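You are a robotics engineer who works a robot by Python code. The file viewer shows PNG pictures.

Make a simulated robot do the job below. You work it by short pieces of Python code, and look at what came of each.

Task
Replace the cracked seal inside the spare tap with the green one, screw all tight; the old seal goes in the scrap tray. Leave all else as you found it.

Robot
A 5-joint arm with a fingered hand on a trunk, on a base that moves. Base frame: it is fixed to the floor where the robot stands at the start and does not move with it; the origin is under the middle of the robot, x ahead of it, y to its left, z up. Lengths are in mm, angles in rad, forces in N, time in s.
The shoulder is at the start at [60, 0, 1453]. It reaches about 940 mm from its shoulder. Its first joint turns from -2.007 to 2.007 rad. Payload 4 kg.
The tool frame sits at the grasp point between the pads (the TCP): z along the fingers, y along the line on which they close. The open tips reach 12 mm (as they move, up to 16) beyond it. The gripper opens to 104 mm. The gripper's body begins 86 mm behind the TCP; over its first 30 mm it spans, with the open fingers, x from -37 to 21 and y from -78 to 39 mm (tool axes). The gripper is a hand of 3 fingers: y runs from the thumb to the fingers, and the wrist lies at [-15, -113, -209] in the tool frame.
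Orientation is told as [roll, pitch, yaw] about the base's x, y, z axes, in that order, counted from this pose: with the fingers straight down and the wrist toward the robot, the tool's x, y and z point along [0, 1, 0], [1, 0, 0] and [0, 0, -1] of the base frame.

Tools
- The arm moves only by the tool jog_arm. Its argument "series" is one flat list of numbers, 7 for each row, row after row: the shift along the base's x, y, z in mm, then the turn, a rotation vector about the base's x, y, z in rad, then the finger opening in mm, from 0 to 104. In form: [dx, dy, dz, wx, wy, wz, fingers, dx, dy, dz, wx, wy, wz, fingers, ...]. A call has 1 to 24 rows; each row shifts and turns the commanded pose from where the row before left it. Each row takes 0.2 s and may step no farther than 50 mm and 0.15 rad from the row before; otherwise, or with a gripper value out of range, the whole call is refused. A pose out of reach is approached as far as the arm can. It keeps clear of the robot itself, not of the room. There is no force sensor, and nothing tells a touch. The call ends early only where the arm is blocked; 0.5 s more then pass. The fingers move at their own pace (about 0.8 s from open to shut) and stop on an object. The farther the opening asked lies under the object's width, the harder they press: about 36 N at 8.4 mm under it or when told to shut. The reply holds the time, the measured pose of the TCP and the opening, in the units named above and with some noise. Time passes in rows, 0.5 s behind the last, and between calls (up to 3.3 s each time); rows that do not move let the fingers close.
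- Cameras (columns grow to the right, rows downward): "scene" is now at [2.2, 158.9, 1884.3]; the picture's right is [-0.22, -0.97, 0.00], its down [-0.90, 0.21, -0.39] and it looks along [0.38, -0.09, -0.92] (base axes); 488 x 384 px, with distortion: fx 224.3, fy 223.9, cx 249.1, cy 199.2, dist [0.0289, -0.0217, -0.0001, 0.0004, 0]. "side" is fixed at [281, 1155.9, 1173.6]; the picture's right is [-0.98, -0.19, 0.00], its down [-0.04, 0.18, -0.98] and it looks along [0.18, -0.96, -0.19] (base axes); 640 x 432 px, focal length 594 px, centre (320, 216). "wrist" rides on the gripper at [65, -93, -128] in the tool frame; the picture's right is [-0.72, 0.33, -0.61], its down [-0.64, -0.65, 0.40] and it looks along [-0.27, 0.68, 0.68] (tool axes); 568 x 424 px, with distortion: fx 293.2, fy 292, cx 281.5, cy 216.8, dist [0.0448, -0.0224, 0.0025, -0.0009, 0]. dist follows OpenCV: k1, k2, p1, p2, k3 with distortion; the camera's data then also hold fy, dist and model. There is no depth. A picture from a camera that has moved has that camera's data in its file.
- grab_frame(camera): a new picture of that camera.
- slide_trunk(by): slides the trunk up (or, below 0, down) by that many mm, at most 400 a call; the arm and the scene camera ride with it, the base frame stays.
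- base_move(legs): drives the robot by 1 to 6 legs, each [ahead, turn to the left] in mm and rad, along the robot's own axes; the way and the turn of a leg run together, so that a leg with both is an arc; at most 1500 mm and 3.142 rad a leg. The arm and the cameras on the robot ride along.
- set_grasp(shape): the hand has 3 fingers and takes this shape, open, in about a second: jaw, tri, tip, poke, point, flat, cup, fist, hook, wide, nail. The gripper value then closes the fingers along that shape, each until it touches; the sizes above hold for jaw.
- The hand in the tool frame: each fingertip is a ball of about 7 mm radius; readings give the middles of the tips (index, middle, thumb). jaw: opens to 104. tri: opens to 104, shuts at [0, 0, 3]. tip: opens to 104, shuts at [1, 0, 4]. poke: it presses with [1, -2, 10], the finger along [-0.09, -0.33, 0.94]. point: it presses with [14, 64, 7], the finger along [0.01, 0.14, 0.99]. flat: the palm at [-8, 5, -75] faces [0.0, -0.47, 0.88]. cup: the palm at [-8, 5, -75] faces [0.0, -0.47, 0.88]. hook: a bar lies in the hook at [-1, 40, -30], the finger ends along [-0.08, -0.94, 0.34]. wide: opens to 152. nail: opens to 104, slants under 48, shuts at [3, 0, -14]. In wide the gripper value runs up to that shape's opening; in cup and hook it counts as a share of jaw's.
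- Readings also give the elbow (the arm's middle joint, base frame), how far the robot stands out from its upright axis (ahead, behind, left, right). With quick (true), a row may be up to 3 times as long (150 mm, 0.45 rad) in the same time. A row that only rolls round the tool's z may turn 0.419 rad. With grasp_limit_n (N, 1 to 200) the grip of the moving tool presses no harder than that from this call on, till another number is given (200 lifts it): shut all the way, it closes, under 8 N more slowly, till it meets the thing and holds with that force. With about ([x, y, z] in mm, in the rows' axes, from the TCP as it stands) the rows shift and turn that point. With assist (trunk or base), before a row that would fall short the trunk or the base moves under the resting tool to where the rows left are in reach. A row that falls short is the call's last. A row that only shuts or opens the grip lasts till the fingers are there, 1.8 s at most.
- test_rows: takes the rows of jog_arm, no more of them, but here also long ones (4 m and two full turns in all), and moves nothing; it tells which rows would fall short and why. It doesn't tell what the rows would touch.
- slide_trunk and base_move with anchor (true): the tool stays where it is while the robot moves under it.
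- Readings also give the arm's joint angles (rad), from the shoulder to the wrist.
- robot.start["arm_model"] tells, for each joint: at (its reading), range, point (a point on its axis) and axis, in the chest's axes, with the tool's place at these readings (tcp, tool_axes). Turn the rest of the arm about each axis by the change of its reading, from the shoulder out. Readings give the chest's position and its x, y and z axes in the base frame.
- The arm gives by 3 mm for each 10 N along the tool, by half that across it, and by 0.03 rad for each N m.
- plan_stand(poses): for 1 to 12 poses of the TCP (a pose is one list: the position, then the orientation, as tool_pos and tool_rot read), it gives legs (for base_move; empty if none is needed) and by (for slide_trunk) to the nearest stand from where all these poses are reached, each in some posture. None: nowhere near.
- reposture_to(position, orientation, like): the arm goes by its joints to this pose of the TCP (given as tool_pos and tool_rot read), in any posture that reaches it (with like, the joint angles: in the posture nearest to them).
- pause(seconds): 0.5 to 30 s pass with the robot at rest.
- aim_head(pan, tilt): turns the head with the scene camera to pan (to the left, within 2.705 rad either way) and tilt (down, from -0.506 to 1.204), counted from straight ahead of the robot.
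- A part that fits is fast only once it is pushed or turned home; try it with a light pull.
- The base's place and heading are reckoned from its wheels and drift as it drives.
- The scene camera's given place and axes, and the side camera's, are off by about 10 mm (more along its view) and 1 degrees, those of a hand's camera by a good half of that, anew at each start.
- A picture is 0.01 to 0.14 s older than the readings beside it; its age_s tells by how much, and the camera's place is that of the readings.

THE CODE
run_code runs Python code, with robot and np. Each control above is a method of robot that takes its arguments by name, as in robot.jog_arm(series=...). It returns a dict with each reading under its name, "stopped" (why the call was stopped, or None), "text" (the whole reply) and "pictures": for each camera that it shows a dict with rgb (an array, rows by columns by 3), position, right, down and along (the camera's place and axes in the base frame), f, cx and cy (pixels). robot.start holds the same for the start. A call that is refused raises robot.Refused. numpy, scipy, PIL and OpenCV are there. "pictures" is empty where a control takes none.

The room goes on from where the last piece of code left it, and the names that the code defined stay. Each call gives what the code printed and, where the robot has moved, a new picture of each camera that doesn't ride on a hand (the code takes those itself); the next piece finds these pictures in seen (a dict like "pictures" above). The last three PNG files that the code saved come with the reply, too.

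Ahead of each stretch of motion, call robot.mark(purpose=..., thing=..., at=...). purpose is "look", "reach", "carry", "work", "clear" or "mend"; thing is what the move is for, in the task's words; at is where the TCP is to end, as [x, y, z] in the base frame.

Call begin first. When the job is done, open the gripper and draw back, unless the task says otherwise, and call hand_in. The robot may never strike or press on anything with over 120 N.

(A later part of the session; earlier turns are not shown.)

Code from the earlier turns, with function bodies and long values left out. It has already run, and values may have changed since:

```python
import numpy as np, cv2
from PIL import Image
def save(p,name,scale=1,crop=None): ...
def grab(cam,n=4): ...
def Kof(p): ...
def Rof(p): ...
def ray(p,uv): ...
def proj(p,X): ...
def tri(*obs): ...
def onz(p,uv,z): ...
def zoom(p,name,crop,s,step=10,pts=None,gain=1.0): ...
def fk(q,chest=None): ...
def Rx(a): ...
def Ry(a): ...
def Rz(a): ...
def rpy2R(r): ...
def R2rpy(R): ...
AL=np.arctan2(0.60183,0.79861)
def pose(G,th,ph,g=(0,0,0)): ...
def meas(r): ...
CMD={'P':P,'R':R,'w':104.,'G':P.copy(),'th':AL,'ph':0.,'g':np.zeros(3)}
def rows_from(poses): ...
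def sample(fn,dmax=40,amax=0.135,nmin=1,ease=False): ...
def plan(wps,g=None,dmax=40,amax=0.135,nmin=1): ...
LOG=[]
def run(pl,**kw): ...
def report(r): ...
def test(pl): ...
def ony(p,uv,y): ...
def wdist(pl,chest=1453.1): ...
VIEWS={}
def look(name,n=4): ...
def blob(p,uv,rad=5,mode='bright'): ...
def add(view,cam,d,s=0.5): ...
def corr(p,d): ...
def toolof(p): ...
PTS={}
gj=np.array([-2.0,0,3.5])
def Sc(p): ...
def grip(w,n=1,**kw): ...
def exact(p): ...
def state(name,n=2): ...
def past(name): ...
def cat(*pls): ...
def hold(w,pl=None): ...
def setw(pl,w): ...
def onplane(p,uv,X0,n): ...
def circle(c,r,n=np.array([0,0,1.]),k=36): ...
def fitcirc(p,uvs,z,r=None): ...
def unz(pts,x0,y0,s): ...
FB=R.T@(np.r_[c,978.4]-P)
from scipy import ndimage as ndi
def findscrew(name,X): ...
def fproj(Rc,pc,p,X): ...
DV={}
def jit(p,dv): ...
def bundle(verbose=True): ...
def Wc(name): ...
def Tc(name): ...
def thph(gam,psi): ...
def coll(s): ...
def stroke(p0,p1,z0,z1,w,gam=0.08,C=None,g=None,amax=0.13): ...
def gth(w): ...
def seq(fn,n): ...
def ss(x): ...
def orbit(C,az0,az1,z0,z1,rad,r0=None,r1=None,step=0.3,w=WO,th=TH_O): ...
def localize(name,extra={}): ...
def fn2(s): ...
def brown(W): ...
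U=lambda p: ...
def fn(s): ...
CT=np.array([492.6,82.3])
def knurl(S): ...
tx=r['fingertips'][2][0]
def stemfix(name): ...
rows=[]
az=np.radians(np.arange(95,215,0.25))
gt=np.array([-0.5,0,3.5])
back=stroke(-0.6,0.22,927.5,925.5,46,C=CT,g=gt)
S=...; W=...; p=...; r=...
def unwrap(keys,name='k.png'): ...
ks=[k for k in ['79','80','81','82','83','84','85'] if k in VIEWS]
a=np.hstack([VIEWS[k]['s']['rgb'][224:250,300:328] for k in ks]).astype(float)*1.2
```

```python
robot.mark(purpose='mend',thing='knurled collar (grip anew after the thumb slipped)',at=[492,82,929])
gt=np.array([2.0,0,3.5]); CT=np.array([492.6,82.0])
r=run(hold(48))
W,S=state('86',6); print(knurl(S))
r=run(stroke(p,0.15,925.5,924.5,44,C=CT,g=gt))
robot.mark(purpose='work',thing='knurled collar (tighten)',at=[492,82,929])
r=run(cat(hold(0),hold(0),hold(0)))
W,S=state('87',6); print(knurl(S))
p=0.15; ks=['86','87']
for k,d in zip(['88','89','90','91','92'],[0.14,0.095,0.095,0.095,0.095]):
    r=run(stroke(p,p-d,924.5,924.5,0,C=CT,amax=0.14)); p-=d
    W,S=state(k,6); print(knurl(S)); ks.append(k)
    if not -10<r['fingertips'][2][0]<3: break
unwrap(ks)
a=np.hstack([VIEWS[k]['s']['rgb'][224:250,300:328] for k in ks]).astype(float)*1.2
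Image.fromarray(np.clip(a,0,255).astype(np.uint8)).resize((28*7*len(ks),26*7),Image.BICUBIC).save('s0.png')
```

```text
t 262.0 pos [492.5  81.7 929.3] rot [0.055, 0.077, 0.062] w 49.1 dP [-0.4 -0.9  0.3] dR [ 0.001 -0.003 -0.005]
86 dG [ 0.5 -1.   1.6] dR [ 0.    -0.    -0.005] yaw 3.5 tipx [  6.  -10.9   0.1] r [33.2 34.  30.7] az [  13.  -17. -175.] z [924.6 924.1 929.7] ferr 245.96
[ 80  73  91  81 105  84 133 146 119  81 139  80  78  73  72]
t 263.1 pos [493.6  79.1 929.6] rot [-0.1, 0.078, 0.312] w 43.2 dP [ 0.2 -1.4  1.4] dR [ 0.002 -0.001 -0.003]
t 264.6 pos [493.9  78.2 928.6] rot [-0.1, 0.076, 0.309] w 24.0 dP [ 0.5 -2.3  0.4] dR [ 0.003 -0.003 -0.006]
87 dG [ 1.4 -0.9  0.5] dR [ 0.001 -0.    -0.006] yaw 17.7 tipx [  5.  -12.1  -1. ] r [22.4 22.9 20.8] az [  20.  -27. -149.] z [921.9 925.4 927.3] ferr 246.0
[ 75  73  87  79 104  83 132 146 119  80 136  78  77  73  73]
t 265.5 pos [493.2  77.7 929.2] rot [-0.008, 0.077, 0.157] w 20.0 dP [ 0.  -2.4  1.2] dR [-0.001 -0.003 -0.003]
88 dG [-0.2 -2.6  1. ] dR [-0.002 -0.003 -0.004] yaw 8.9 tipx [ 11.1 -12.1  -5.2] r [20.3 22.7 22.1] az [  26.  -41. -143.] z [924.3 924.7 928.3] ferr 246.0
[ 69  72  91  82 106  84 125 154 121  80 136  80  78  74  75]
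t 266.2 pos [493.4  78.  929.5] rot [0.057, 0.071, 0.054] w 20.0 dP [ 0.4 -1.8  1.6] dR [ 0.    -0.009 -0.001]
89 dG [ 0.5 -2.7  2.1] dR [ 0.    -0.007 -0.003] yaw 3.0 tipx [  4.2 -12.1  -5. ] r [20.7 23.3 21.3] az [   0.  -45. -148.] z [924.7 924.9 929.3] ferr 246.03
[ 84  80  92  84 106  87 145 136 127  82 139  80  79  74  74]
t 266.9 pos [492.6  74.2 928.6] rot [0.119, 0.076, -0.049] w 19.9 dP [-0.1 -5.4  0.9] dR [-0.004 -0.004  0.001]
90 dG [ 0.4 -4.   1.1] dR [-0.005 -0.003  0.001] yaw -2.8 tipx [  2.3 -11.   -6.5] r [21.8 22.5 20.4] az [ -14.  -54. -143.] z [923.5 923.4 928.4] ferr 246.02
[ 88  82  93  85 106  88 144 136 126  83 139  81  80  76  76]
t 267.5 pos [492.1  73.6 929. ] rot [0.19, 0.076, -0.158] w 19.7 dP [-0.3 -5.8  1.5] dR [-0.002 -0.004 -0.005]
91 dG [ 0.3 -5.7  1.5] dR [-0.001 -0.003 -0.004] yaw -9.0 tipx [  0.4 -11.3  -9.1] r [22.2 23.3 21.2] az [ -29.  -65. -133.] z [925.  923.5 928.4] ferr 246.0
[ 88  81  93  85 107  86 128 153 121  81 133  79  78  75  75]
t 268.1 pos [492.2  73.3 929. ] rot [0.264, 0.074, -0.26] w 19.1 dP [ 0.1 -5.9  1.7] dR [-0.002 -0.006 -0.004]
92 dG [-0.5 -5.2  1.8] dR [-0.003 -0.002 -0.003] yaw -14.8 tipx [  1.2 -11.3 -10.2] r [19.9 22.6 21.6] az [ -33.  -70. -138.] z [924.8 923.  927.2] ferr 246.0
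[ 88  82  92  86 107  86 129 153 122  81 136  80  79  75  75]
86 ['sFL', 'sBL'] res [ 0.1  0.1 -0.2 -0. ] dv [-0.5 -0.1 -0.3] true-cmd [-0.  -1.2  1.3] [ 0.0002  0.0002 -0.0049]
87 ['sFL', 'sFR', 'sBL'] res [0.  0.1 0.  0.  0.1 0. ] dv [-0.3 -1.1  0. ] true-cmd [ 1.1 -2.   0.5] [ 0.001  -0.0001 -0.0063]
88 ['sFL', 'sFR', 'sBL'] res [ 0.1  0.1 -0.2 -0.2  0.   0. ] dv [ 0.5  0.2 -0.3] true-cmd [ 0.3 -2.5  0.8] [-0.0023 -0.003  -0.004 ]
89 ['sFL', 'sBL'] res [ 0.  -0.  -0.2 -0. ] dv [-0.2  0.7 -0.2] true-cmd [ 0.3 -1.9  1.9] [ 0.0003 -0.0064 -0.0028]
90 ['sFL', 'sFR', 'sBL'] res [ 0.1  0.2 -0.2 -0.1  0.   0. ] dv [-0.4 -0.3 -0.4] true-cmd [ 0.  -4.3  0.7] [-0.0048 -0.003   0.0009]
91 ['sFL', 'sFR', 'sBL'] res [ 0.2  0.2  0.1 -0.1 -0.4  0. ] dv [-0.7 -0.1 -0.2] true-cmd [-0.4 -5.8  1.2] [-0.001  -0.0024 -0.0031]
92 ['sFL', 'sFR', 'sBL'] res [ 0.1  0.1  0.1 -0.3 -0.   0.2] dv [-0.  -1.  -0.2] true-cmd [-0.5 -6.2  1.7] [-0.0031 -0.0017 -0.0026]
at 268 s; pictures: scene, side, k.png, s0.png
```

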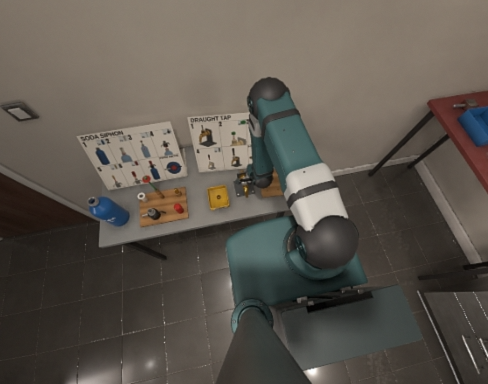

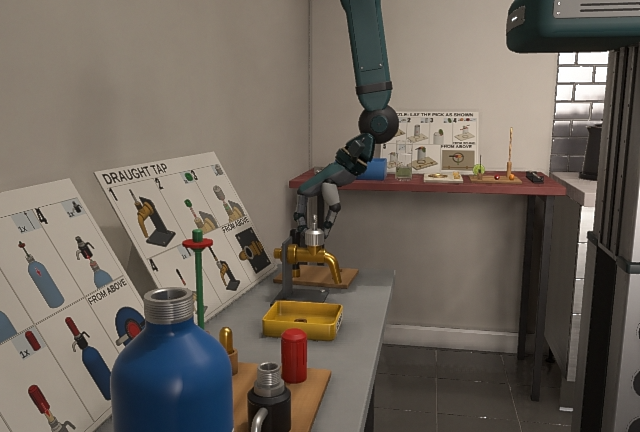

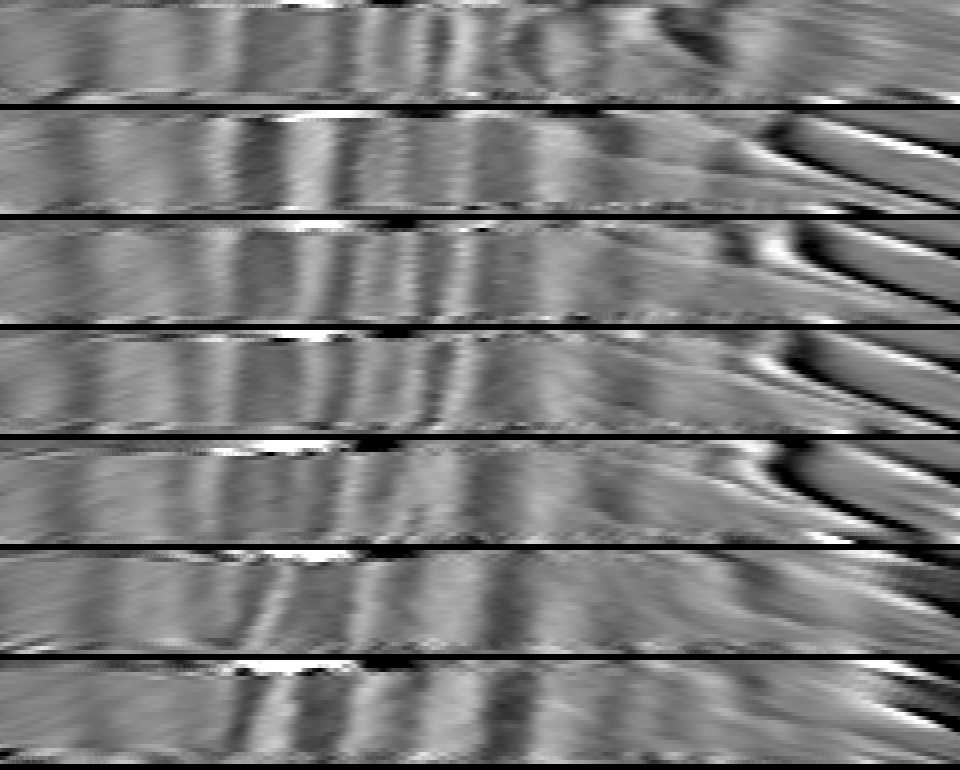

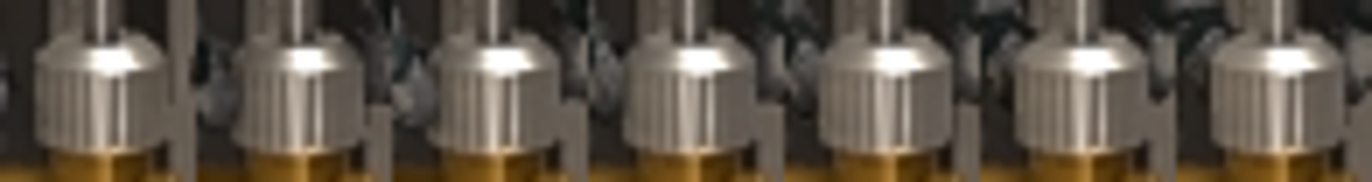

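```python
gt=np.array([-0.3,0,3.5]); CT=np.array([492.3,82.5])
r=run(cat(hold(46),stroke(p,0.12,924.5,924.5,44,C=CT,g=gt)))
r=run(cat(hold(0),hold(0),hold(0)))
W,S=state('93',6); print(knurl(S))
p=0.12; ks=['93']
for k,d in zip(['94','95'],[0.16,0.06]):
    r=run(stroke(p,p-d,924.5,924.5,0,C=CT,amax=0.08)); p-=d
    W,S=state(k,6); print(knurl(S)); ks.append(k)
    if not -10<r['fingertips'][2][0]<3: break
unwrap(ks)
```

```text
t 270.8 pos [492.3  82.5 928.3] rot [-0.079, 0.078, 0.284] w 43.9 dP [-0.1 -0.6  0.3] dR [ 0.003 -0.001 -0.004]
t 272.3 pos [492.1  83.5 927.7] rot [-0.079, 0.076, 0.284] w 25.5 dP [-0.3  0.4 -0.3] dR [ 0.003 -0.003 -0.004]
93 dG [-1.  -0.3 -0.5] dR [-0.    -0.003 -0.005] yaw 16.2 tipx [  6.7 -11.7  -0.3] r [20.4 21.3 22. ] az [  36.  -16. -164.] z [921.6 923.1 926.2] ferr 246.0
[ 57  61  85  77 103  81 123 152 119  79 133  77  75  71  71]
t 273.4 pos [491.2  83.6 928.9] rot [0.028, 0.079, 0.11] w 21.2 dP [-1.4  0.9  0.9] dR [ 0.001 -0.001 -0.001]
94 dG [-1.1 -0.4  0. ] dR [-0.002  0.001 -0.   ] yaw 6.3 tipx [ 14.4 -12.1  -2.8] r [20.9 22.3 21.7] az [  50.  -26. -166.] z [924.2 921.6 928.4] ferr 246.01
[ 65  54  66  65 103  79 120 157 120  80 133  79  78  74  74]
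t 274.4 pos [492.1  85.5 929.3] rot [0.064, 0.073, 0.054] w 20.0 dP [-0.5  2.9  1.3] dR [-0.003 -0.007  0.01 ]
95 dG [-0.8  2.1  1.1] dR [-0.003 -0.004  0.01 ] yaw 3.1 tipx [  6.  -12.2  -2.8] r [20.1 20.6 21.1] az [  28.  -25. -176.] z [924.  923.  929.2] ferr 246.05
[ 72  78  94  86 106  89 152 128 135  83 141  78  79  73  73]
93 ['sFL', 'sFR', 'sBL'] res [ 0.1  0.2 -0.1 -0.5  0.   0.2] dv [ 0.8  0.2 -0.5] true-cmd [-0.2 -0.2 -1. ] [-0.0001 -0.0036 -0.0045]
94 ['sFL', 'sBL'] res [ 0.  -0.  -0.  -0.1] dv [0.4 0.1 0.2] true-cmd [-0.7 -0.3  0.2] [-0.0024  0.0009 -0.0005]
95 ['sFL', 'sBL'] res [-0.  -0.   0.1  0.1] dv [-0.1 -0.5 -0. ] true-cmd [-0.9  1.6  1.1] [-0.0031 -0.0042  0.0096]
at 274 s; pictures: scene, side, k.png
```

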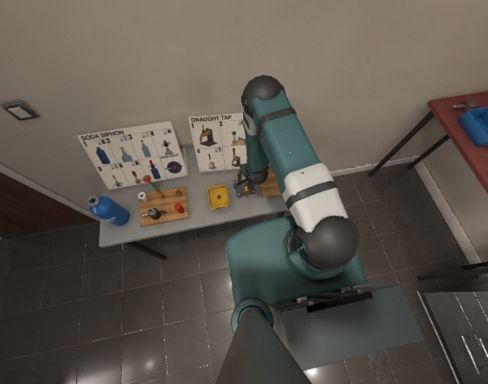

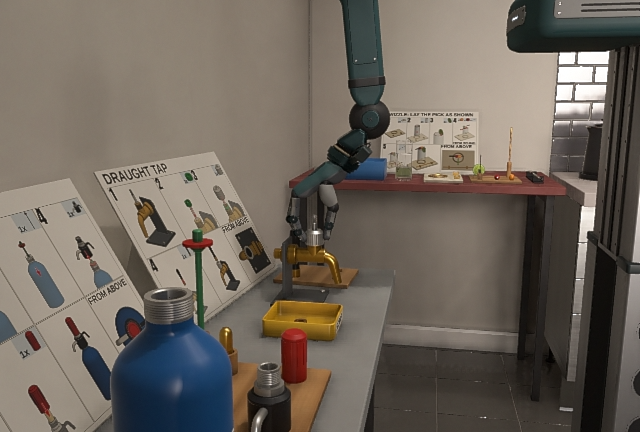

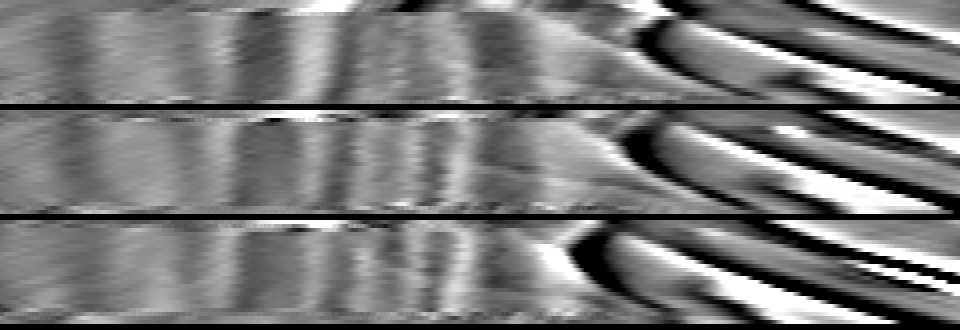

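```python
print({k:np.round(v,1).tolist() for k,v in PTS.items()})
W,S=look('96',4)
Image.fromarray(W['rgb']).resize((1136,848),Image.BICUBIC).save('w.png')
zoom(S,'s.png',(240,150,400,350),5)
sc=robot.grab_frame(camera='scene')['pictures']['scene']
Image.fromarray(sc['rgb']).resize((976,768),Image.BICUBIC).save('c.png')
```

```text
{'bBL': [594.1, -9.2, 807.7], 'bBR': [585.8, -127.6, 809.6], 'bFL': [435.5, 1.0, 807.8], 'bFR': [427.7, -117.5, 809.3], 'cardBL': [659.9, 307.9, 804.1], 'cardBR': [614.8, -108.6, 805.5], 'cs1': [637.2, -16.1, 829.5], 'cs2': [630.8, -83.0, 827.7], 'htop': [492.2, 83.0, 1049.6], 'pBL': [567.8, 132.1, 802.0], 'pFL': [472.7, 132.5, 803.0], 'pFR': [472.4, 33.0, 804.7], 'pegtop': [552.9, -36.0, 821.0], 'pin': [464.7, -90.7, 813.8], 'sBL': [556.0, 122.7, 808.1], 'sFL': [483.9, 122.7, 807.9], 'sFR': [483.7, 42.6, 807.4], 'seal': [468.2, -30.7, 817.7], 'sBR': [555.9, 42.1, 808.0], 'stem': [492.2, 81.9, 966.8]}
at 274 s; pictures: w.png, s.png, c.png
```

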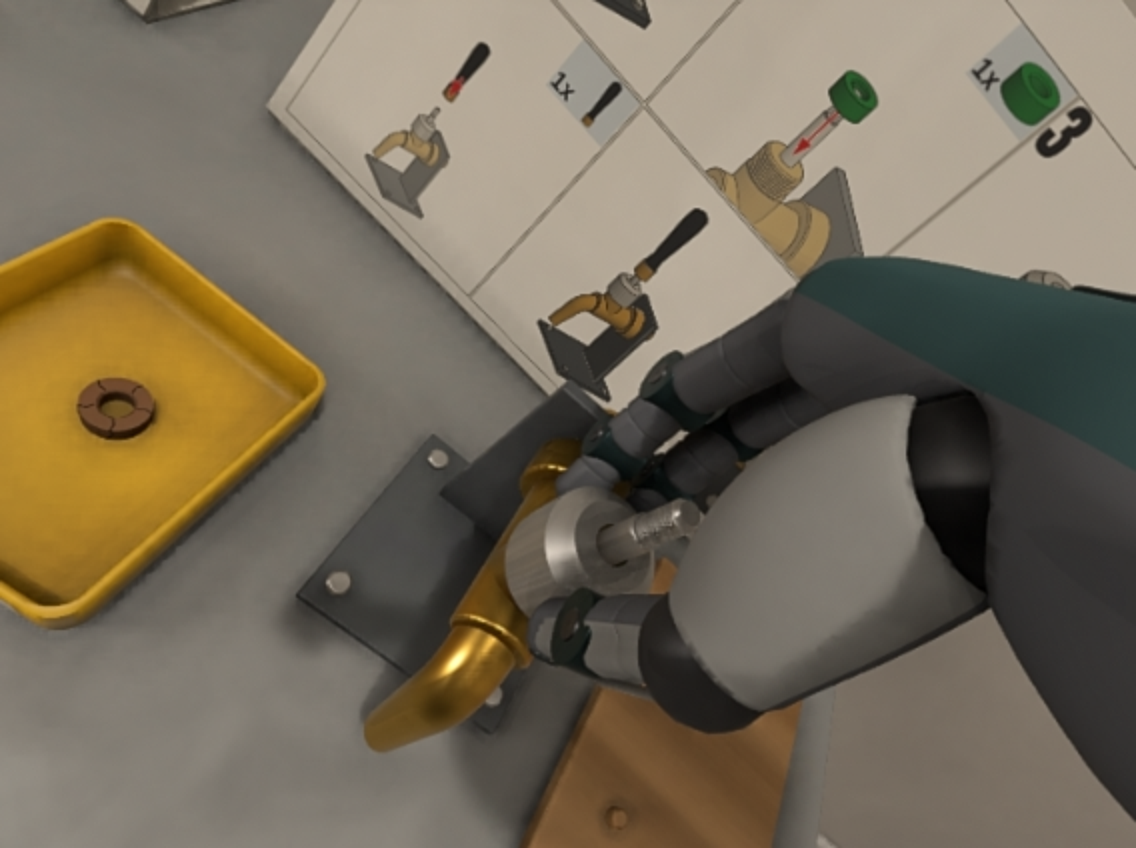

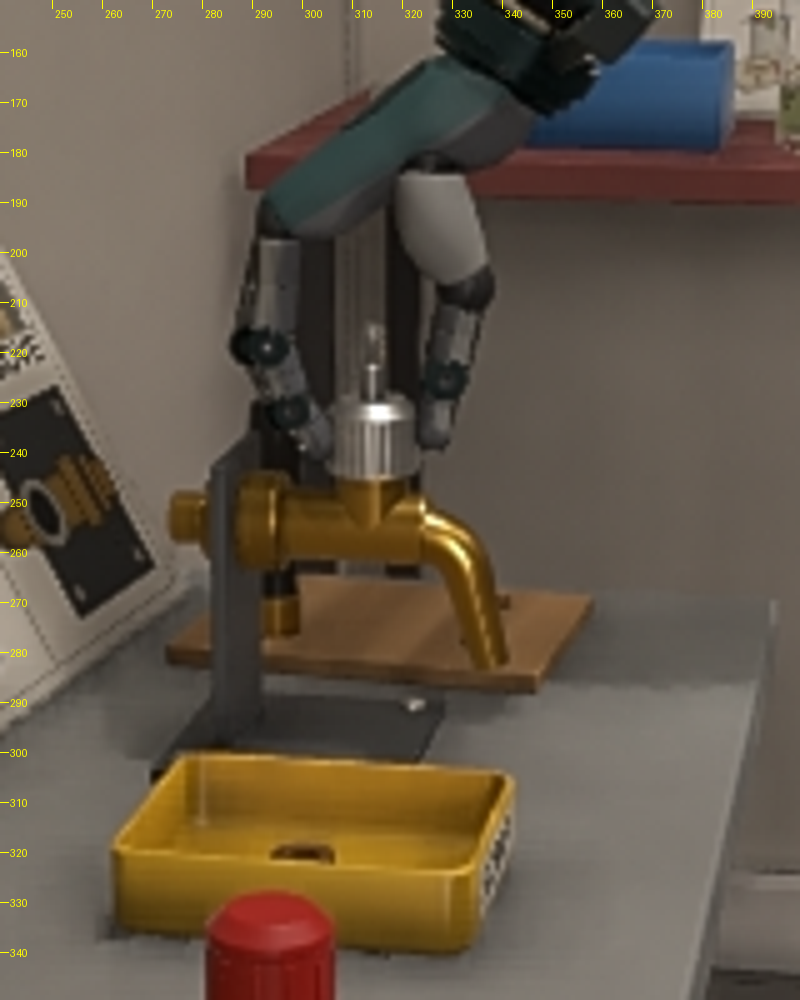

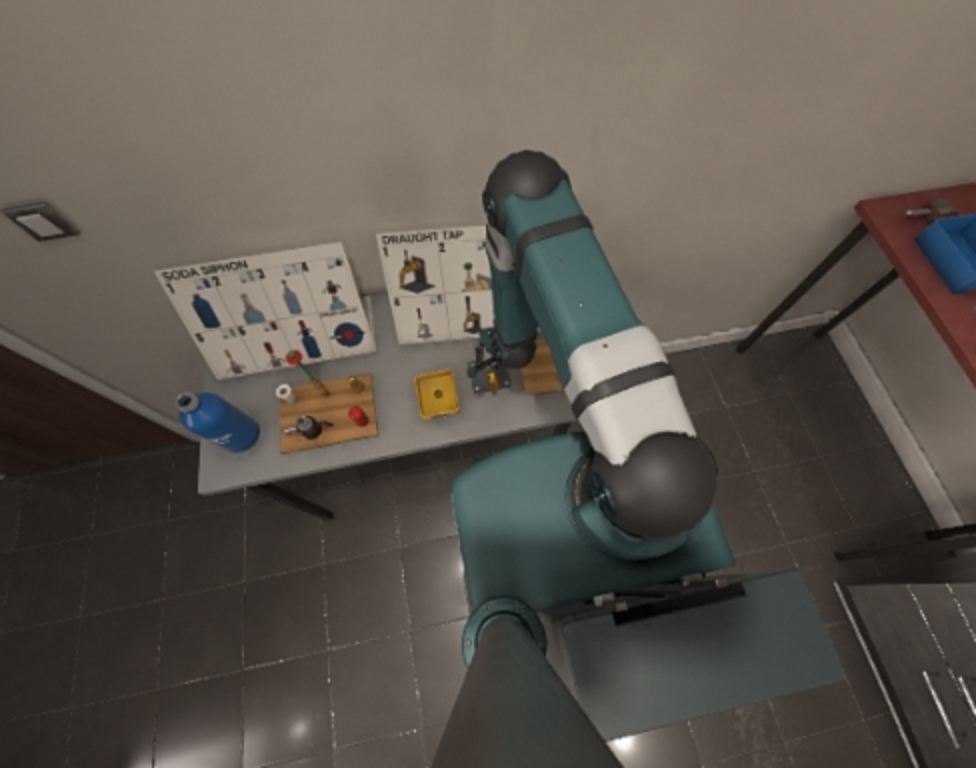

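```python
robot.mark(purpose='clear',thing='collar of the spare tap',at=[493,82,985])
r=run(hold(48))
robot.mark(purpose='reach',thing='tap handle',at=[559,-36,893])
pl=plan([([493,82.5,955],0.61,-0.06,48),([497,76,988],AL,0,48),([535,5,985],AL,0,50),([559,-38,936],AL,0,50)],g=gj,dmax=32)
print(len(pl[0]))
r=run(pl)
W,S=look('97',4)
Image.fromarray(W['rgb']).resize((1136,848),Image.BICUBIC).save('w.png')
zoom(S,'s.png',(250,170,370,300),7)
```

```text
t 275.7 pos [491.8  82.3 928.9] rot [0.069, 0.084, 0.043] w 48.6 dP [-0.8 -0.3  0.9] dR [ 0.001  0.004 -0.002]
7
t 277.6 pos [559.5 -39.9 941.8] rot [-0.001, 0.004, -0.106] w 48.4 dP [ 0.3 -3.9  2.3] dR [-0.001  0.004 -0.004]
at 278 s; pictures: scene, side, w.png, s.png
```

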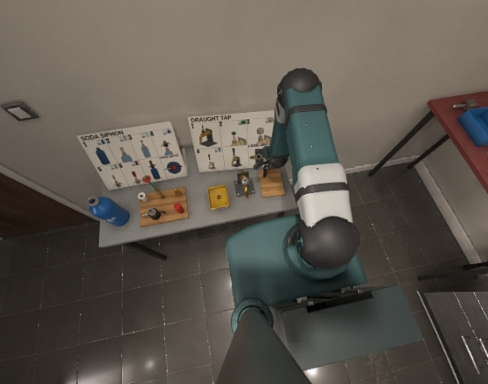

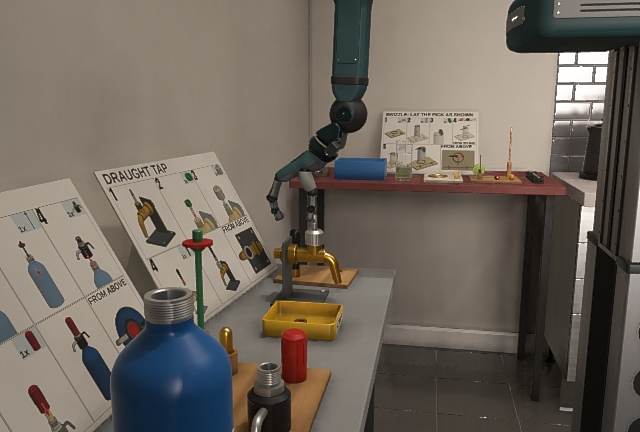

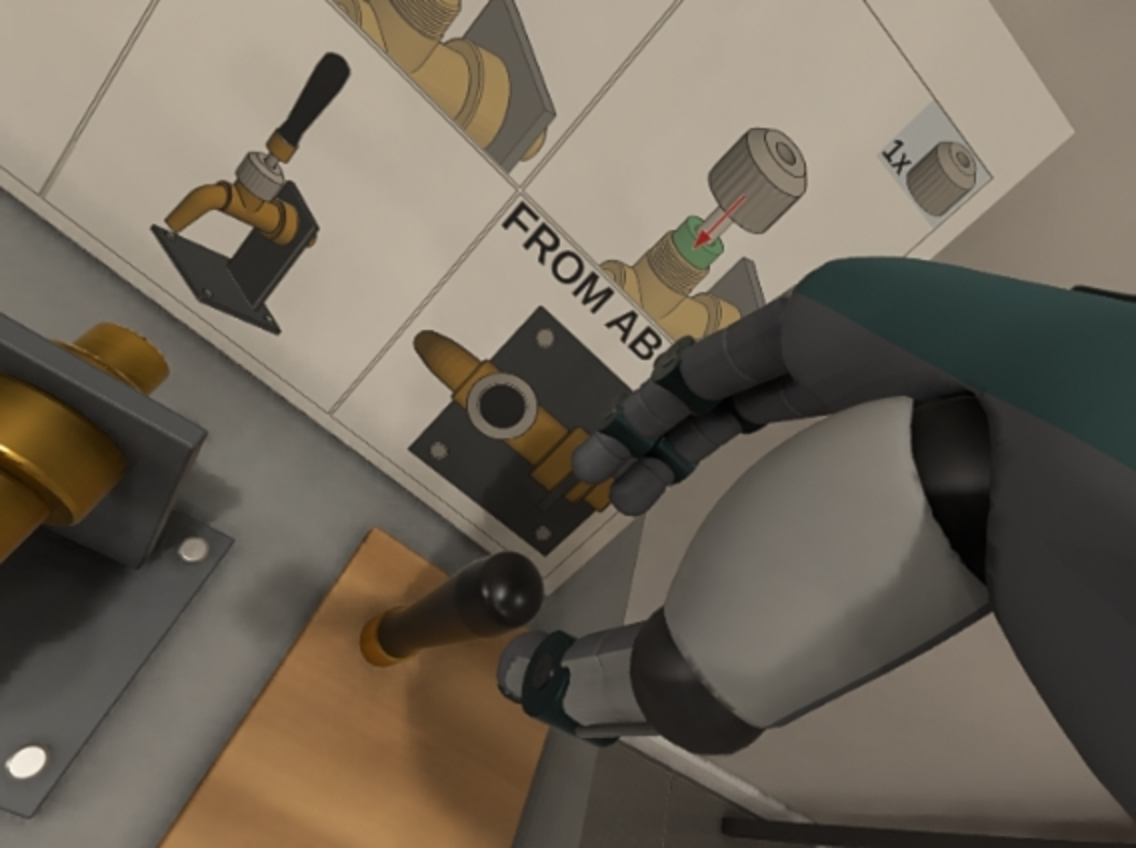

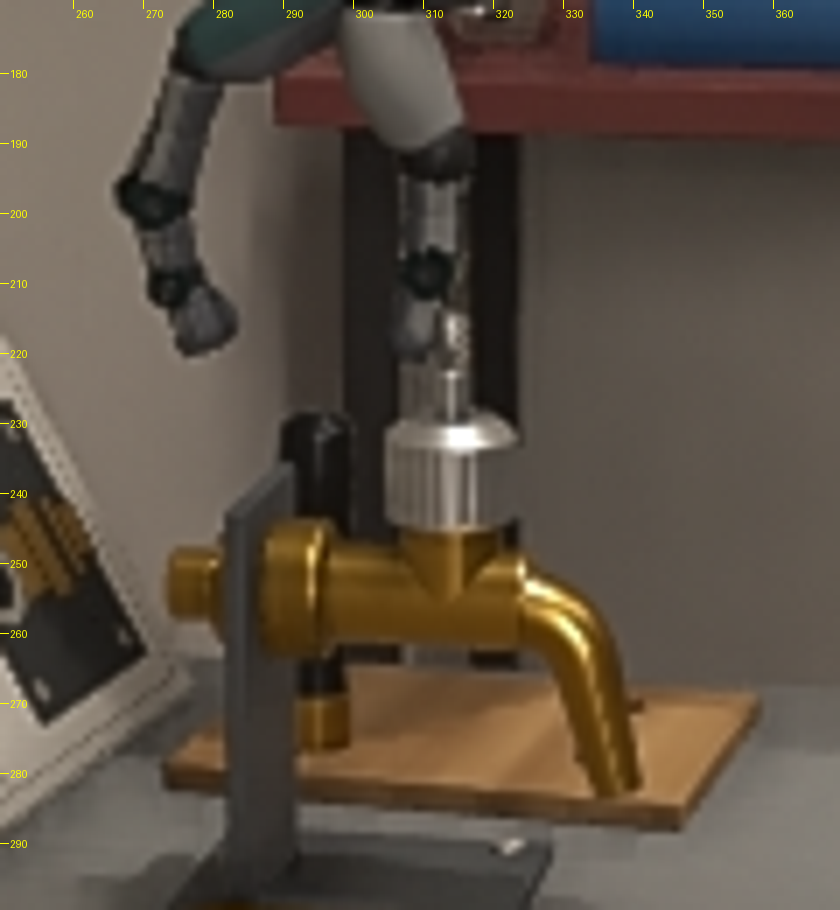

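```python
Wk=Wc('97')
for n in ['sBR','sFR','cs1','cs2','cardBR','pFR']: print(n,proj(Wk,PTS[n]).round(1))
pts=np.vstack([proj(Wk,circle([557.5,-38,809],10.2)),proj(Wk,circle([557.5,-38,903],11.3))])
zoom(W,'w.png',(170,210,300,345),8,pts=pts,gain=1.5)
print(proj(Sc(S),[557.5,-38,914]),proj(Sc(S),[557.5,-38,809]))
```

```text
sBR [[ 96.2 274.4]]
sFR [[ 12.6 380.6]]
cs1 [[218.5 224.6]]
cs2 [[270.2 266.3]]
cardBR [[272.6 297.1]]
pFR [[ 14.2 408. ]]
[[294.48048327 227.77476841]] [[294.78312721 275.78606066]]
at 278 s; pictures: w.png
```

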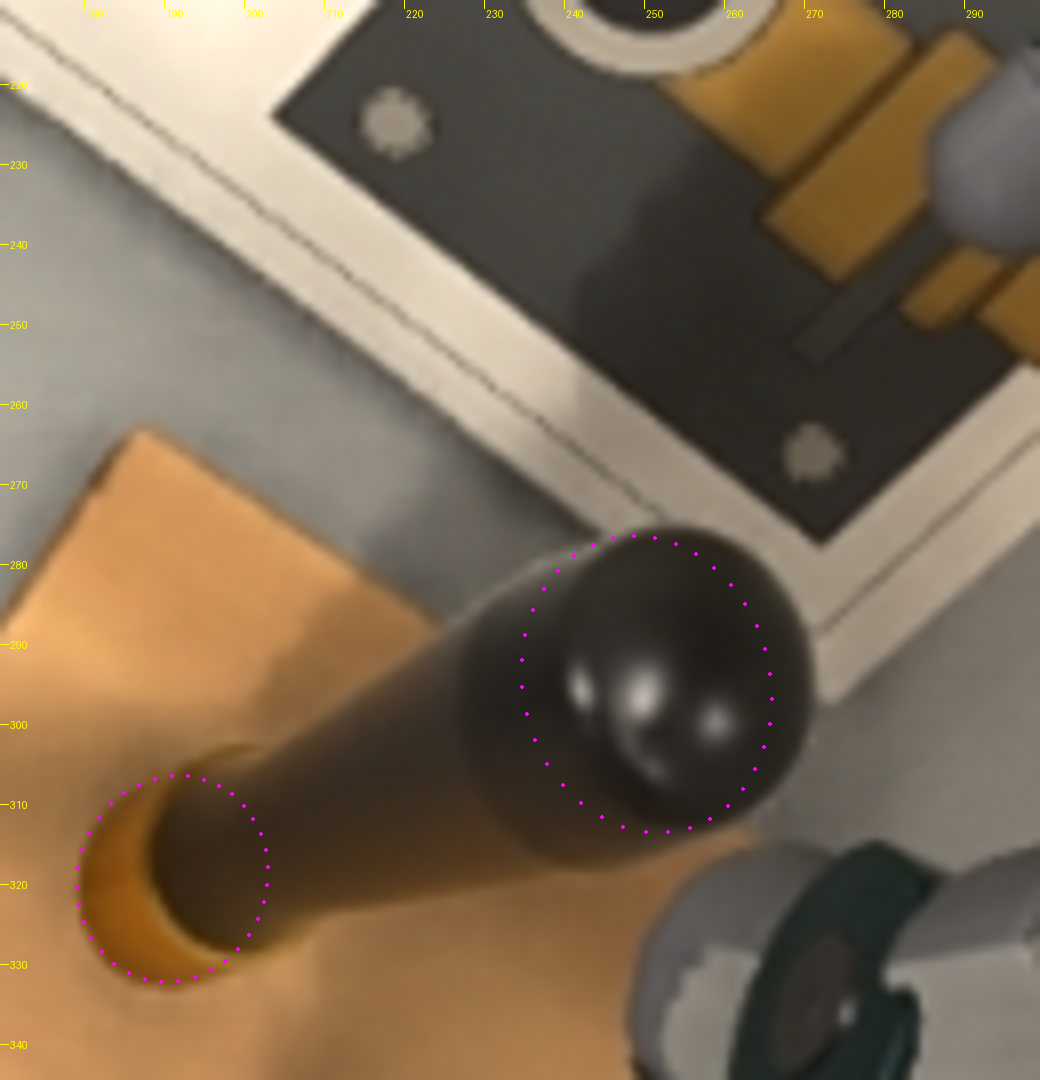

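```python
localize('97',extra={'cs1':(218.7,224.8),'cs2':(271.2,266.0)})
P,R=Tc('97'); print(P+R@gj, VIEWS['97']['r']['fingertips'])
Wk=Wc('97')
print(fitcirc(Wk,unz([(80,900),(100,945),(140,982),(190,985),(90,850),(130,795)],170,210,8),809,10.2))
# history of previous handle grips
for i,(c,r) in enumerate(LOG[:40]):
    print(i,(c['P']+c['R']@c['g']).round(1),round(c['th'],2),round(c['ph'],2),c['w'],r['width'],r['fingertips'])
```

```text
97 ['sBR', 'cs1', 'cs2'] res [ 0.2 -0.   0.1 -0.2 -0.5  0.3] dv [ 0.2  0.1 -0.7] true-cmd [ 1.2 -2.6  1. ] [-0.0003  0.0057 -0.0058]
[560.22771686 -40.62285071 936.9739825 ] [[5.6, 31.8, 4.0], [-11.5, 32.0, 3.8], [0.2, -31.6, 3.1]]
(array([557.29810023, -38.28680733]), np.float64(0.22539211821268168))
0 [ 425.  100. 1105.] 0.65 0.0 70.0 69.1 [[5.7, 43.1, 4.1], [-10.8, 42.8, 3.8], [0.1, -43.7, 2.2]]
1 [ 498.   75. 1103.] 0.08 -1.0 62.0 62.3 [[5.7, 36.9, 4.6], [-11.2, 38.0, 4.5], [-0.1, -38.2, 3.6]]
2 [ 490.6   80.4 1033.8] 0.0 -2.1 50.0 49.8 [[5.7, 32.7, 4.2], [-11.5, 32.0, 3.8], [-0.8, -33.2, 2.5]]
3 [ 491.7   83.1 1031. ] 0.0 -2.92 0 26.3 [[5.2, 18.7, 3.6], [-10.9, 20.2, 4.2], [0.1, -20.1, 2.6]]
4 [ 491.7   82.6 1032.5] 0.0 -2.92 0.0 12.0 [[7.0, 9.1, 2.9], [-11.1, 13.3, 4.1], [9.7, -2.5, -0.6]]
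5 [ 491.7   82.6 1032.5] 0.0 0.0 46 46.3 [[6.2, 28.9, 3.9], [-10.6, 30.1, 3.7], [-1.3, -31.9, 3.2]]
6 [ 492.    81.8 1029.5] 0.0 0.0 0 27.5 [[6.4, 18.4, 4.2], [-11.0, 17.7, 4.1], [0.7, -23.7, 3.4]]
7 [ 491.7   83.3 1029.7] 0 0 0.0 20.9 [[7.3, 17.9, 4.9], [-11.5, 13.2, 2.9], [5.7, -20.1, 1.8]]
8 [ 491.7   83.3 1029.9] 0.0 0.55 0.0 21.5 [[9.1, 17.0, 3.7], [-12.3, 14.4, 2.4], [0.1, -21.0, 1.6]]
9 [ 491.7   83.3 1030.7] 0.0 0.9 0.0 24.4 [[7.5, 16.6, 3.7], [-12.6, 15.5, 2.8], [-0.6, -22.2, 3.3]]
10 [ 491.6   84.4 1030.6] 0.0 2.92 48 47.8 [[5.9, 30.9, 3.4], [-11.7, 30.6, 3.6], [0.3, -32.4, 3.2]]
11 [ 492.    82.7 1030.5] 0.0 2.92 48 47.8 [[5.9, 30.9, 3.4], [-11.7, 30.6, 3.6], [0.3, -32.4, 3.2]]
12 [ 491.7   83.3 1031.3] 0.0 -2.92 0 26.0 [[5.8, 18.0, 4.5], [-12.4, 17.8, 4.3], [0.5, -22.5, 2.5]]
13 [ 491.7   83.3 1034.5] 0.0 -0.9 0.0 25.1 [[7.2, 16.8, 3.9], [-9.9, 19.0, 3.6], [-0.9, -22.2, 2.9]]
14 [ 491.7   83.3 1035.6] 0.0 0.7 0.0 24.7 [[5.1, 17.1, 3.9], [-12.0, 17.3, 4.3], [-0.5, -22.3, 2.8]]
15 [ 491.7   83.3 1033.8] 0.0 2.92 48 47.1 [[6.1, 31.5, 4.4], [-10.0, 30.4, 4.3], [-0.2, -31.5, 3.2]]
16 [ 491.7   83.3 1032. ] 0.0 2.92 48 47.1 [[6.1, 31.5, 4.4], [-10.0, 30.4, 4.3], [-0.2, -31.5, 3.2]]
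17 [ 491.7   83.3 1035.5] 0.0 -2.92 0 23.7 [[5.7, 17.8, 4.7], [-11.4, 19.6, 4.2], [1.0, -20.5, 3.1]]
18 [ 491.7   83.3 1037. ] 0.0 -1.3 0.0 24.5 [[6.1, 17.3, 3.7], [-11.4, 19.6, 4.2], [-0.6, -20.8, 3.0]]
19 [ 491.7   83.3 1038. ] 0.0 0.4 0.0 23.9 [[6.1, 17.3, 3.7], [-10.9, 19.5, 4.0], [0.5, -21.8, 3.6]]
20 [ 491.7   83.3 1035.8] 0.0 2.92 46 45.9 [[5.9, 30.3, 3.3], [-11.6, 30.1, 4.0], [-0.2, -31.2, 2.1]]
21 [ 491.7   83.3 1033.5] 0.0 2.92 46 45.9 [[5.9, 30.3, 3.3], [-11.6, 30.1, 4.0], [-0.2, -31.2, 2.1]]
22 [ 491.7   83.3 1037.5] 0.0 -2.92 0 22.4 [[6.8, 18.1, 5.8], [-11.6, 17.4, 3.9], [0.2, -21.8, 2.9]]
23 [ 491.7   83.3 1039.5] 0.0 -0.5 0.0 23.8 [[5.4, 18.3, 5.3], [-11.6, 17.4, 3.9], [-0.1, -22.3, 1.6]]
24 [ 491.7   83.3 1040.5] 0.0 -0.5 0.0 23.1 [[5.4, 18.3, 5.3], [-10.8, 18.9, 4.0], [0.3, -22.3, 3.5]]
25 [ 491.7   83.3 1037.6] 0.0 2.92 46 46.8 [[5.8, 30.0, 4.1], [-11.5, 30.0, 3.5], [-1.0, -30.8, 2.6]]
26 [ 491.7   83.3 1034.5] 0.0 2.92 46 46.8 [[5.8, 30.0, 4.1], [-11.5, 30.0, 3.5], [-1.0, -30.8, 2.6]]
27 [ 491.7   83.3 1038.5] 0.0 -2.92 0 25.7 [[6.2, 17.4, 4.1], [-11.4, 18.7, 4.4], [0.8, -22.1, 2.6]]
28 [ 491.7   83.3 1043. ] 0.0 -0.5 0.0 25.6 [[6.4, 19.1, 4.0], [-10.9, 20.1, 3.7], [-0.3, -20.8, 2.6]]
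29 [ 491.7   83.3 1041. ] 0.0 -0.4 0.0 24.5 [[7.0, 16.8, 4.2], [-11.0, 17.5, 2.7], [0.9, -23.2, 3.3]]
30 [ 491.7   83.3 1042. ] 0.0 1.3 0.0 26.4 [[5.8, 17.1, 2.9], [-10.3, 17.1, 3.7], [0.9, -23.2, 3.3]]
31 [ 491.6   84.1 1042. ] 0.0 2.92 48 47.5 [[6.6, 30.3, 4.0], [-10.9, 31.3, 4.1], [0.0, -31.9, 3.0]]
32 [ 492.1   84.1 1039.5] 0.65 0.0 0 15.6 [[5.9, 12.5, 3.7], [-10.6, 13.6, 3.8], [0.1, -18.8, 2.9]]
33 [ 492.1   84.1 1060. ] 0.65 0.0 0.0 16.1 [[6.7, 11.3, 4.5], [-10.6, 13.6, 3.8], [0.1, -18.8, 2.9]]
34 [551.8 -34.7 913.6] 0.65 0.0 0.0 15.5 [[6.4, 12.8, 3.8], [-10.6, 13.6, 3.8], [0.1, -18.8, 2.9]]
35 [553.8 -34.2 817.5] 0.65 0.0 0.0 15.4 [[6.4, 12.8, 3.8], [-10.6, 13.6, 3.8], [0.1, -18.8, 2.9]]
36 [553.8 -34.2 808.3] 0.65 0.0 0.0 15.5 [[6.4, 12.8, 3.8], [-10.6, 13.6, 3.8], [0.1, -18.8, 2.9]]
37 [553.8 -34.2 854.4] 0.65 0.0 50 49.1 [[6.1, 31.7, 3.4], [-11.6, 32.5, 4.5], [-0.8, -33.1, 2.9]]
38 [492.8  84.5 927. ] 0.65 0.0 50.0 49.5 [[6.1, 31.7, 3.4], [-11.6, 32.5, 4.5], [-0.8, -33.1, 2.9]]
39 [492.8  84.5 926.5] 0.66 -0.64 0 20.5 [[8.0, 16.9, 3.5], [-12.2, 18.3, 3.6], [3.8, -21.6, 2.8]]
at 278 s; pictures: none, as the robot has not moved
```

```python
robot.mark(purpose='reach',thing='tap handle',at=[558.5,-36,893])
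r=run(plan([([558.3,-36.0,889],AL,0,42)],g=gj,dmax=20))
W,S=look('98',4)
Wk=Wc('98')
for n in ['sBR','sFR','cs1','cs2','cardBR','pFR']: print(n,proj(Wk,PTS[n]).round(1))
pts=np.vstack([proj(Wk,circle([557.4,-38.2,809],10.2)),proj(Wk,circle([557.4,-38.2,890],11.3)),proj(Wk,[PTS['cs1'],PTS['cs2']])])
zoom(W,'w.png',(160,160,400,380),5,pts=pts,gain=1.5)
P,R=Tc('98'); print(P+R@gj)
```

```text
t 278.7 pos [558.6 -33.4 893.3] rot [0.005, 0.003, -0.103] w 42.9 dP [0.1 0.6 0.8] dR [ 0.005  0.002 -0.005]
sBR [[119.1 255.8]]
sFR [[ 24.9 378.1]]
cs1 [[250.3 204.7]]
cs2 [[305.6 252.5]]
cardBR [[306.7 287.4]]
pFR [[ 27.  411.4]]
[558.10678965 -35.87556149 889.46991481]
at 279 s; pictures: scene, side, w.png
```

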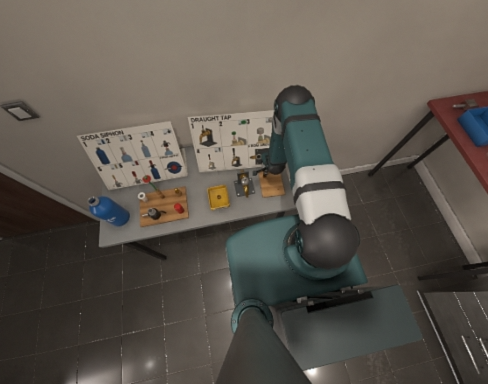

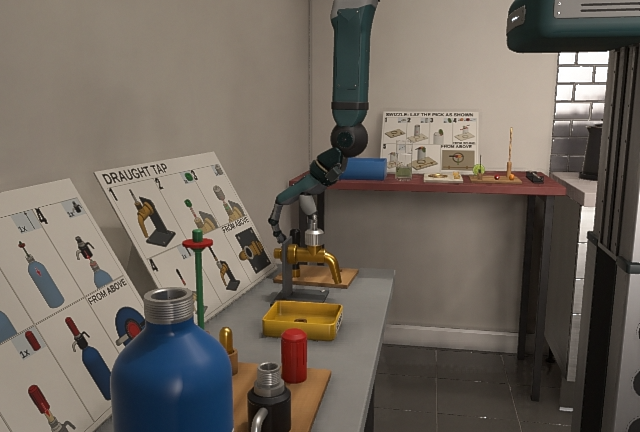

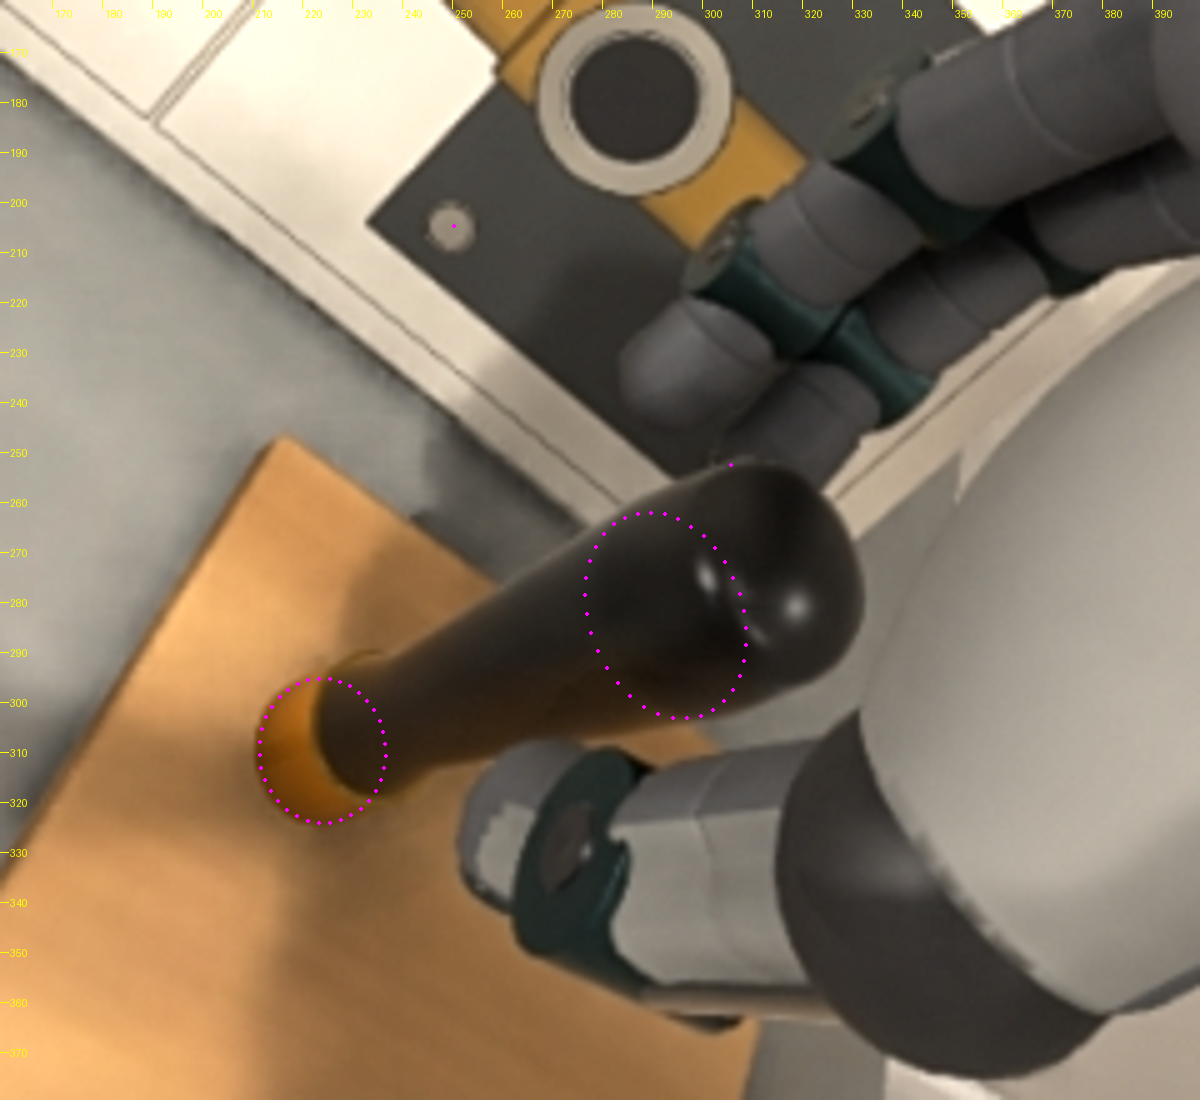

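```python
localize('98',extra={'cs1':(249.8,204.9)})
P,R=Tc('98'); print(P+R@gj)
robot.mark(purpose='reach',thing='tap handle',at=[559.3,-35.6,892.5])
pl=plan([([559.2,-37.7,889],AL,0,36)],g=gj)
r=run(cat(pl,hold(0,pl)),grasp_limit_n=14)
print(r['fingertips'])
W,S=look('99',4)
Wk=Wc('99')
pts=np.vstack([proj(Wk,circle([557.4,-38.2,809],10.2)),proj(Wk,circle([557.4,-38.2,890],11.3)),proj(Wk,[PTS['cs1'],PTS['cs2']])])
zoom(W,'w.png',(160,160,400,380),5,pts=pts,gain=1.5)
P,R=Tc('99'); print(P+R@gj)
```

```text
98 ['sBR', 'cs1'] res [ 0.1  0.3 -0.1 -0.3] dv [ 0.1 -0.5  0.1] true-cmd [-0.  -0.4  0.6] [ 0.0019  0.0042 -0.0076]
[558.25149604 -36.35797561 889.61176136]
t 280.4 pos [558.7 -35.5 894. ] rot [0.003, 0.004, -0.105] w 18.3 dP [-0.7  0.2  1.5] dR [ 0.003  0.004 -0.004]
[[6.0, 15.3, 3.8], [-11.0, 15.3, 4.0], [0.7, -17.5, 3.0]]
[559.58248317 -37.6692186  889.91463603]
at 280 s; pictures: scene, side, w.png
```

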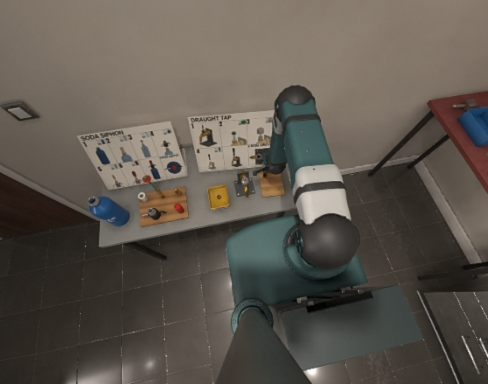

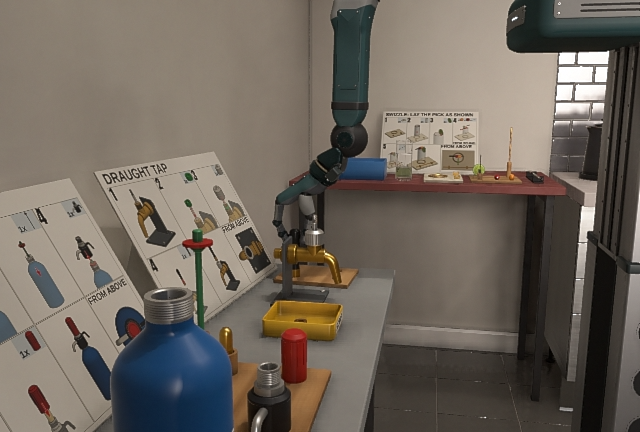

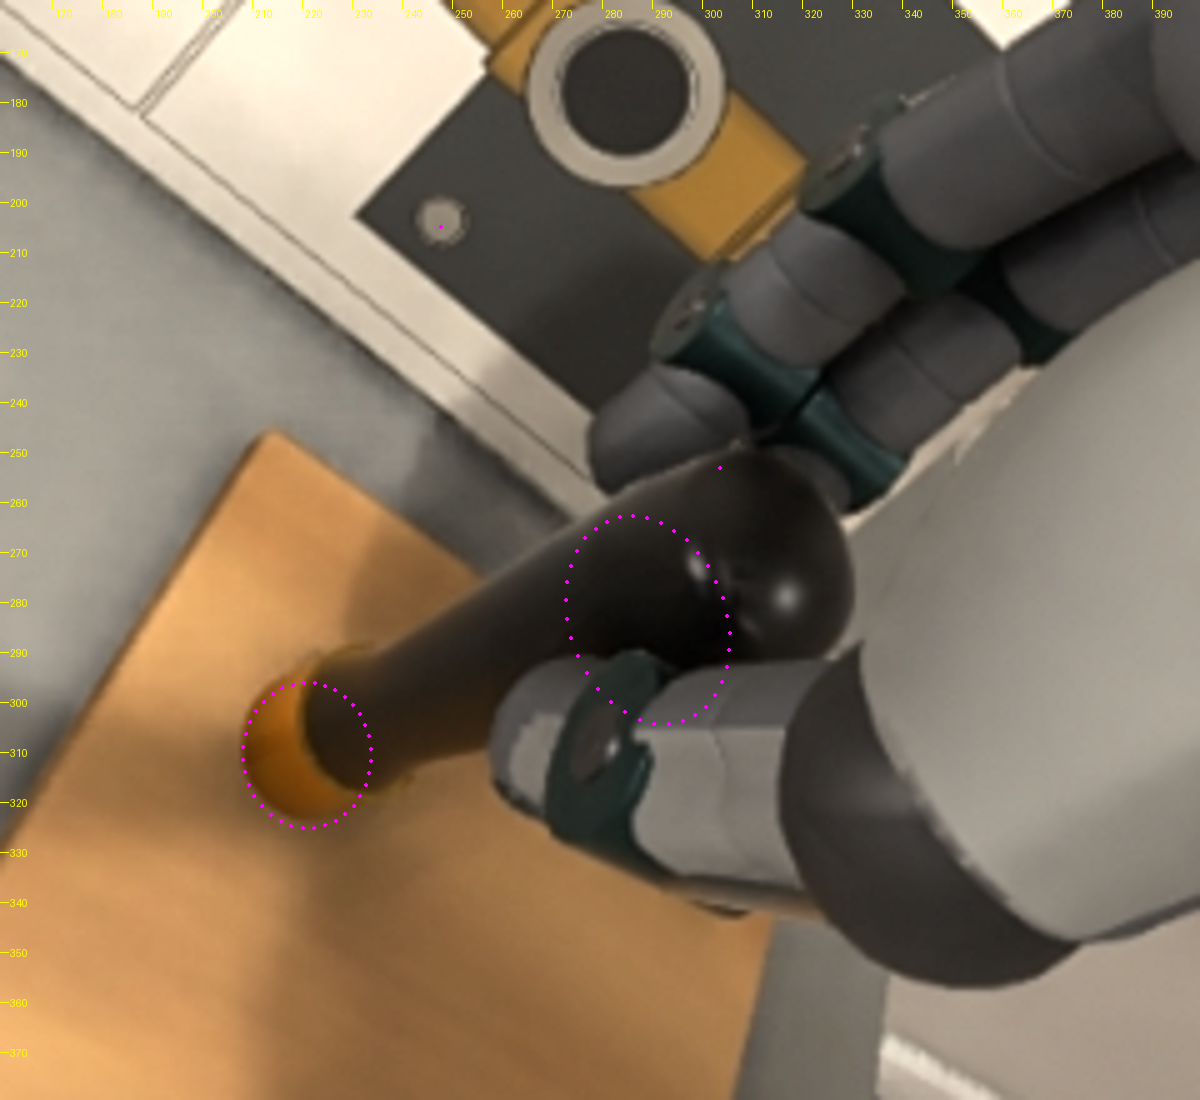

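```python
robot.mark(purpose='carry',thing='tap handle',at=[493,84,1060])
pl0=plan([([559.2,-37.9,911],AL,0,0)],g=gj,dmax=11)
save_cmd=dict(CMD)
CMD['P'],CMD['R'],CMD['w']=pl0[0][-1]
th1,ph1=thph(0,0.5); th2,ph2=thph(0,0.15); th3,ph3=thph(0,0.38)
pl1=plan([([556,-33,975],AL,0.02,0),([535,8,1045],th2,ph2,0),([503,62,1066],th3,ph3,0),([493.2,83.0,1057],th1,ph1,0)],g=gj,dmax=28,amax=0.1)
CMD.update(save_cmd)
pl=cat(pl0,pl1)
for P,R,w in pl[0]: print((P+R@FB).round(0),R[:,2].round(3))
```

```text
[560. -38. 816.] [-0.  0. -1.]
[560. -38. 823.] [-0.  0. -1.]
[560. -38. 830.] [-0.  0. -1.]
[559. -37. 858.] [-0.    -0.002 -1.   ]
[557. -35. 886.] [-0.001 -0.009 -1.   ]
[554. -30. 913.] [-0.001 -0.024 -1.   ]
[548. -20. 937.] [ 0.002 -0.053 -0.999]
[541.  -7. 958.] [ 0.01  -0.091 -0.996]
[534.   4. 969.] [ 0.026 -0.131 -0.991]
[528.  15. 977.] [ 0.05  -0.168 -0.984]
[522.  25. 983.] [ 0.082 -0.204 -0.976]
[518.  34. 987.] [ 0.119 -0.236 -0.964]
[515.  43. 989.] [ 0.162 -0.265 -0.951]
[515.  51. 988.] [ 0.213 -0.29  -0.933]
[515.  58. 984.] [ 0.27  -0.31  -0.911]
at 280 s; pictures: none, as the robot has not moved
```

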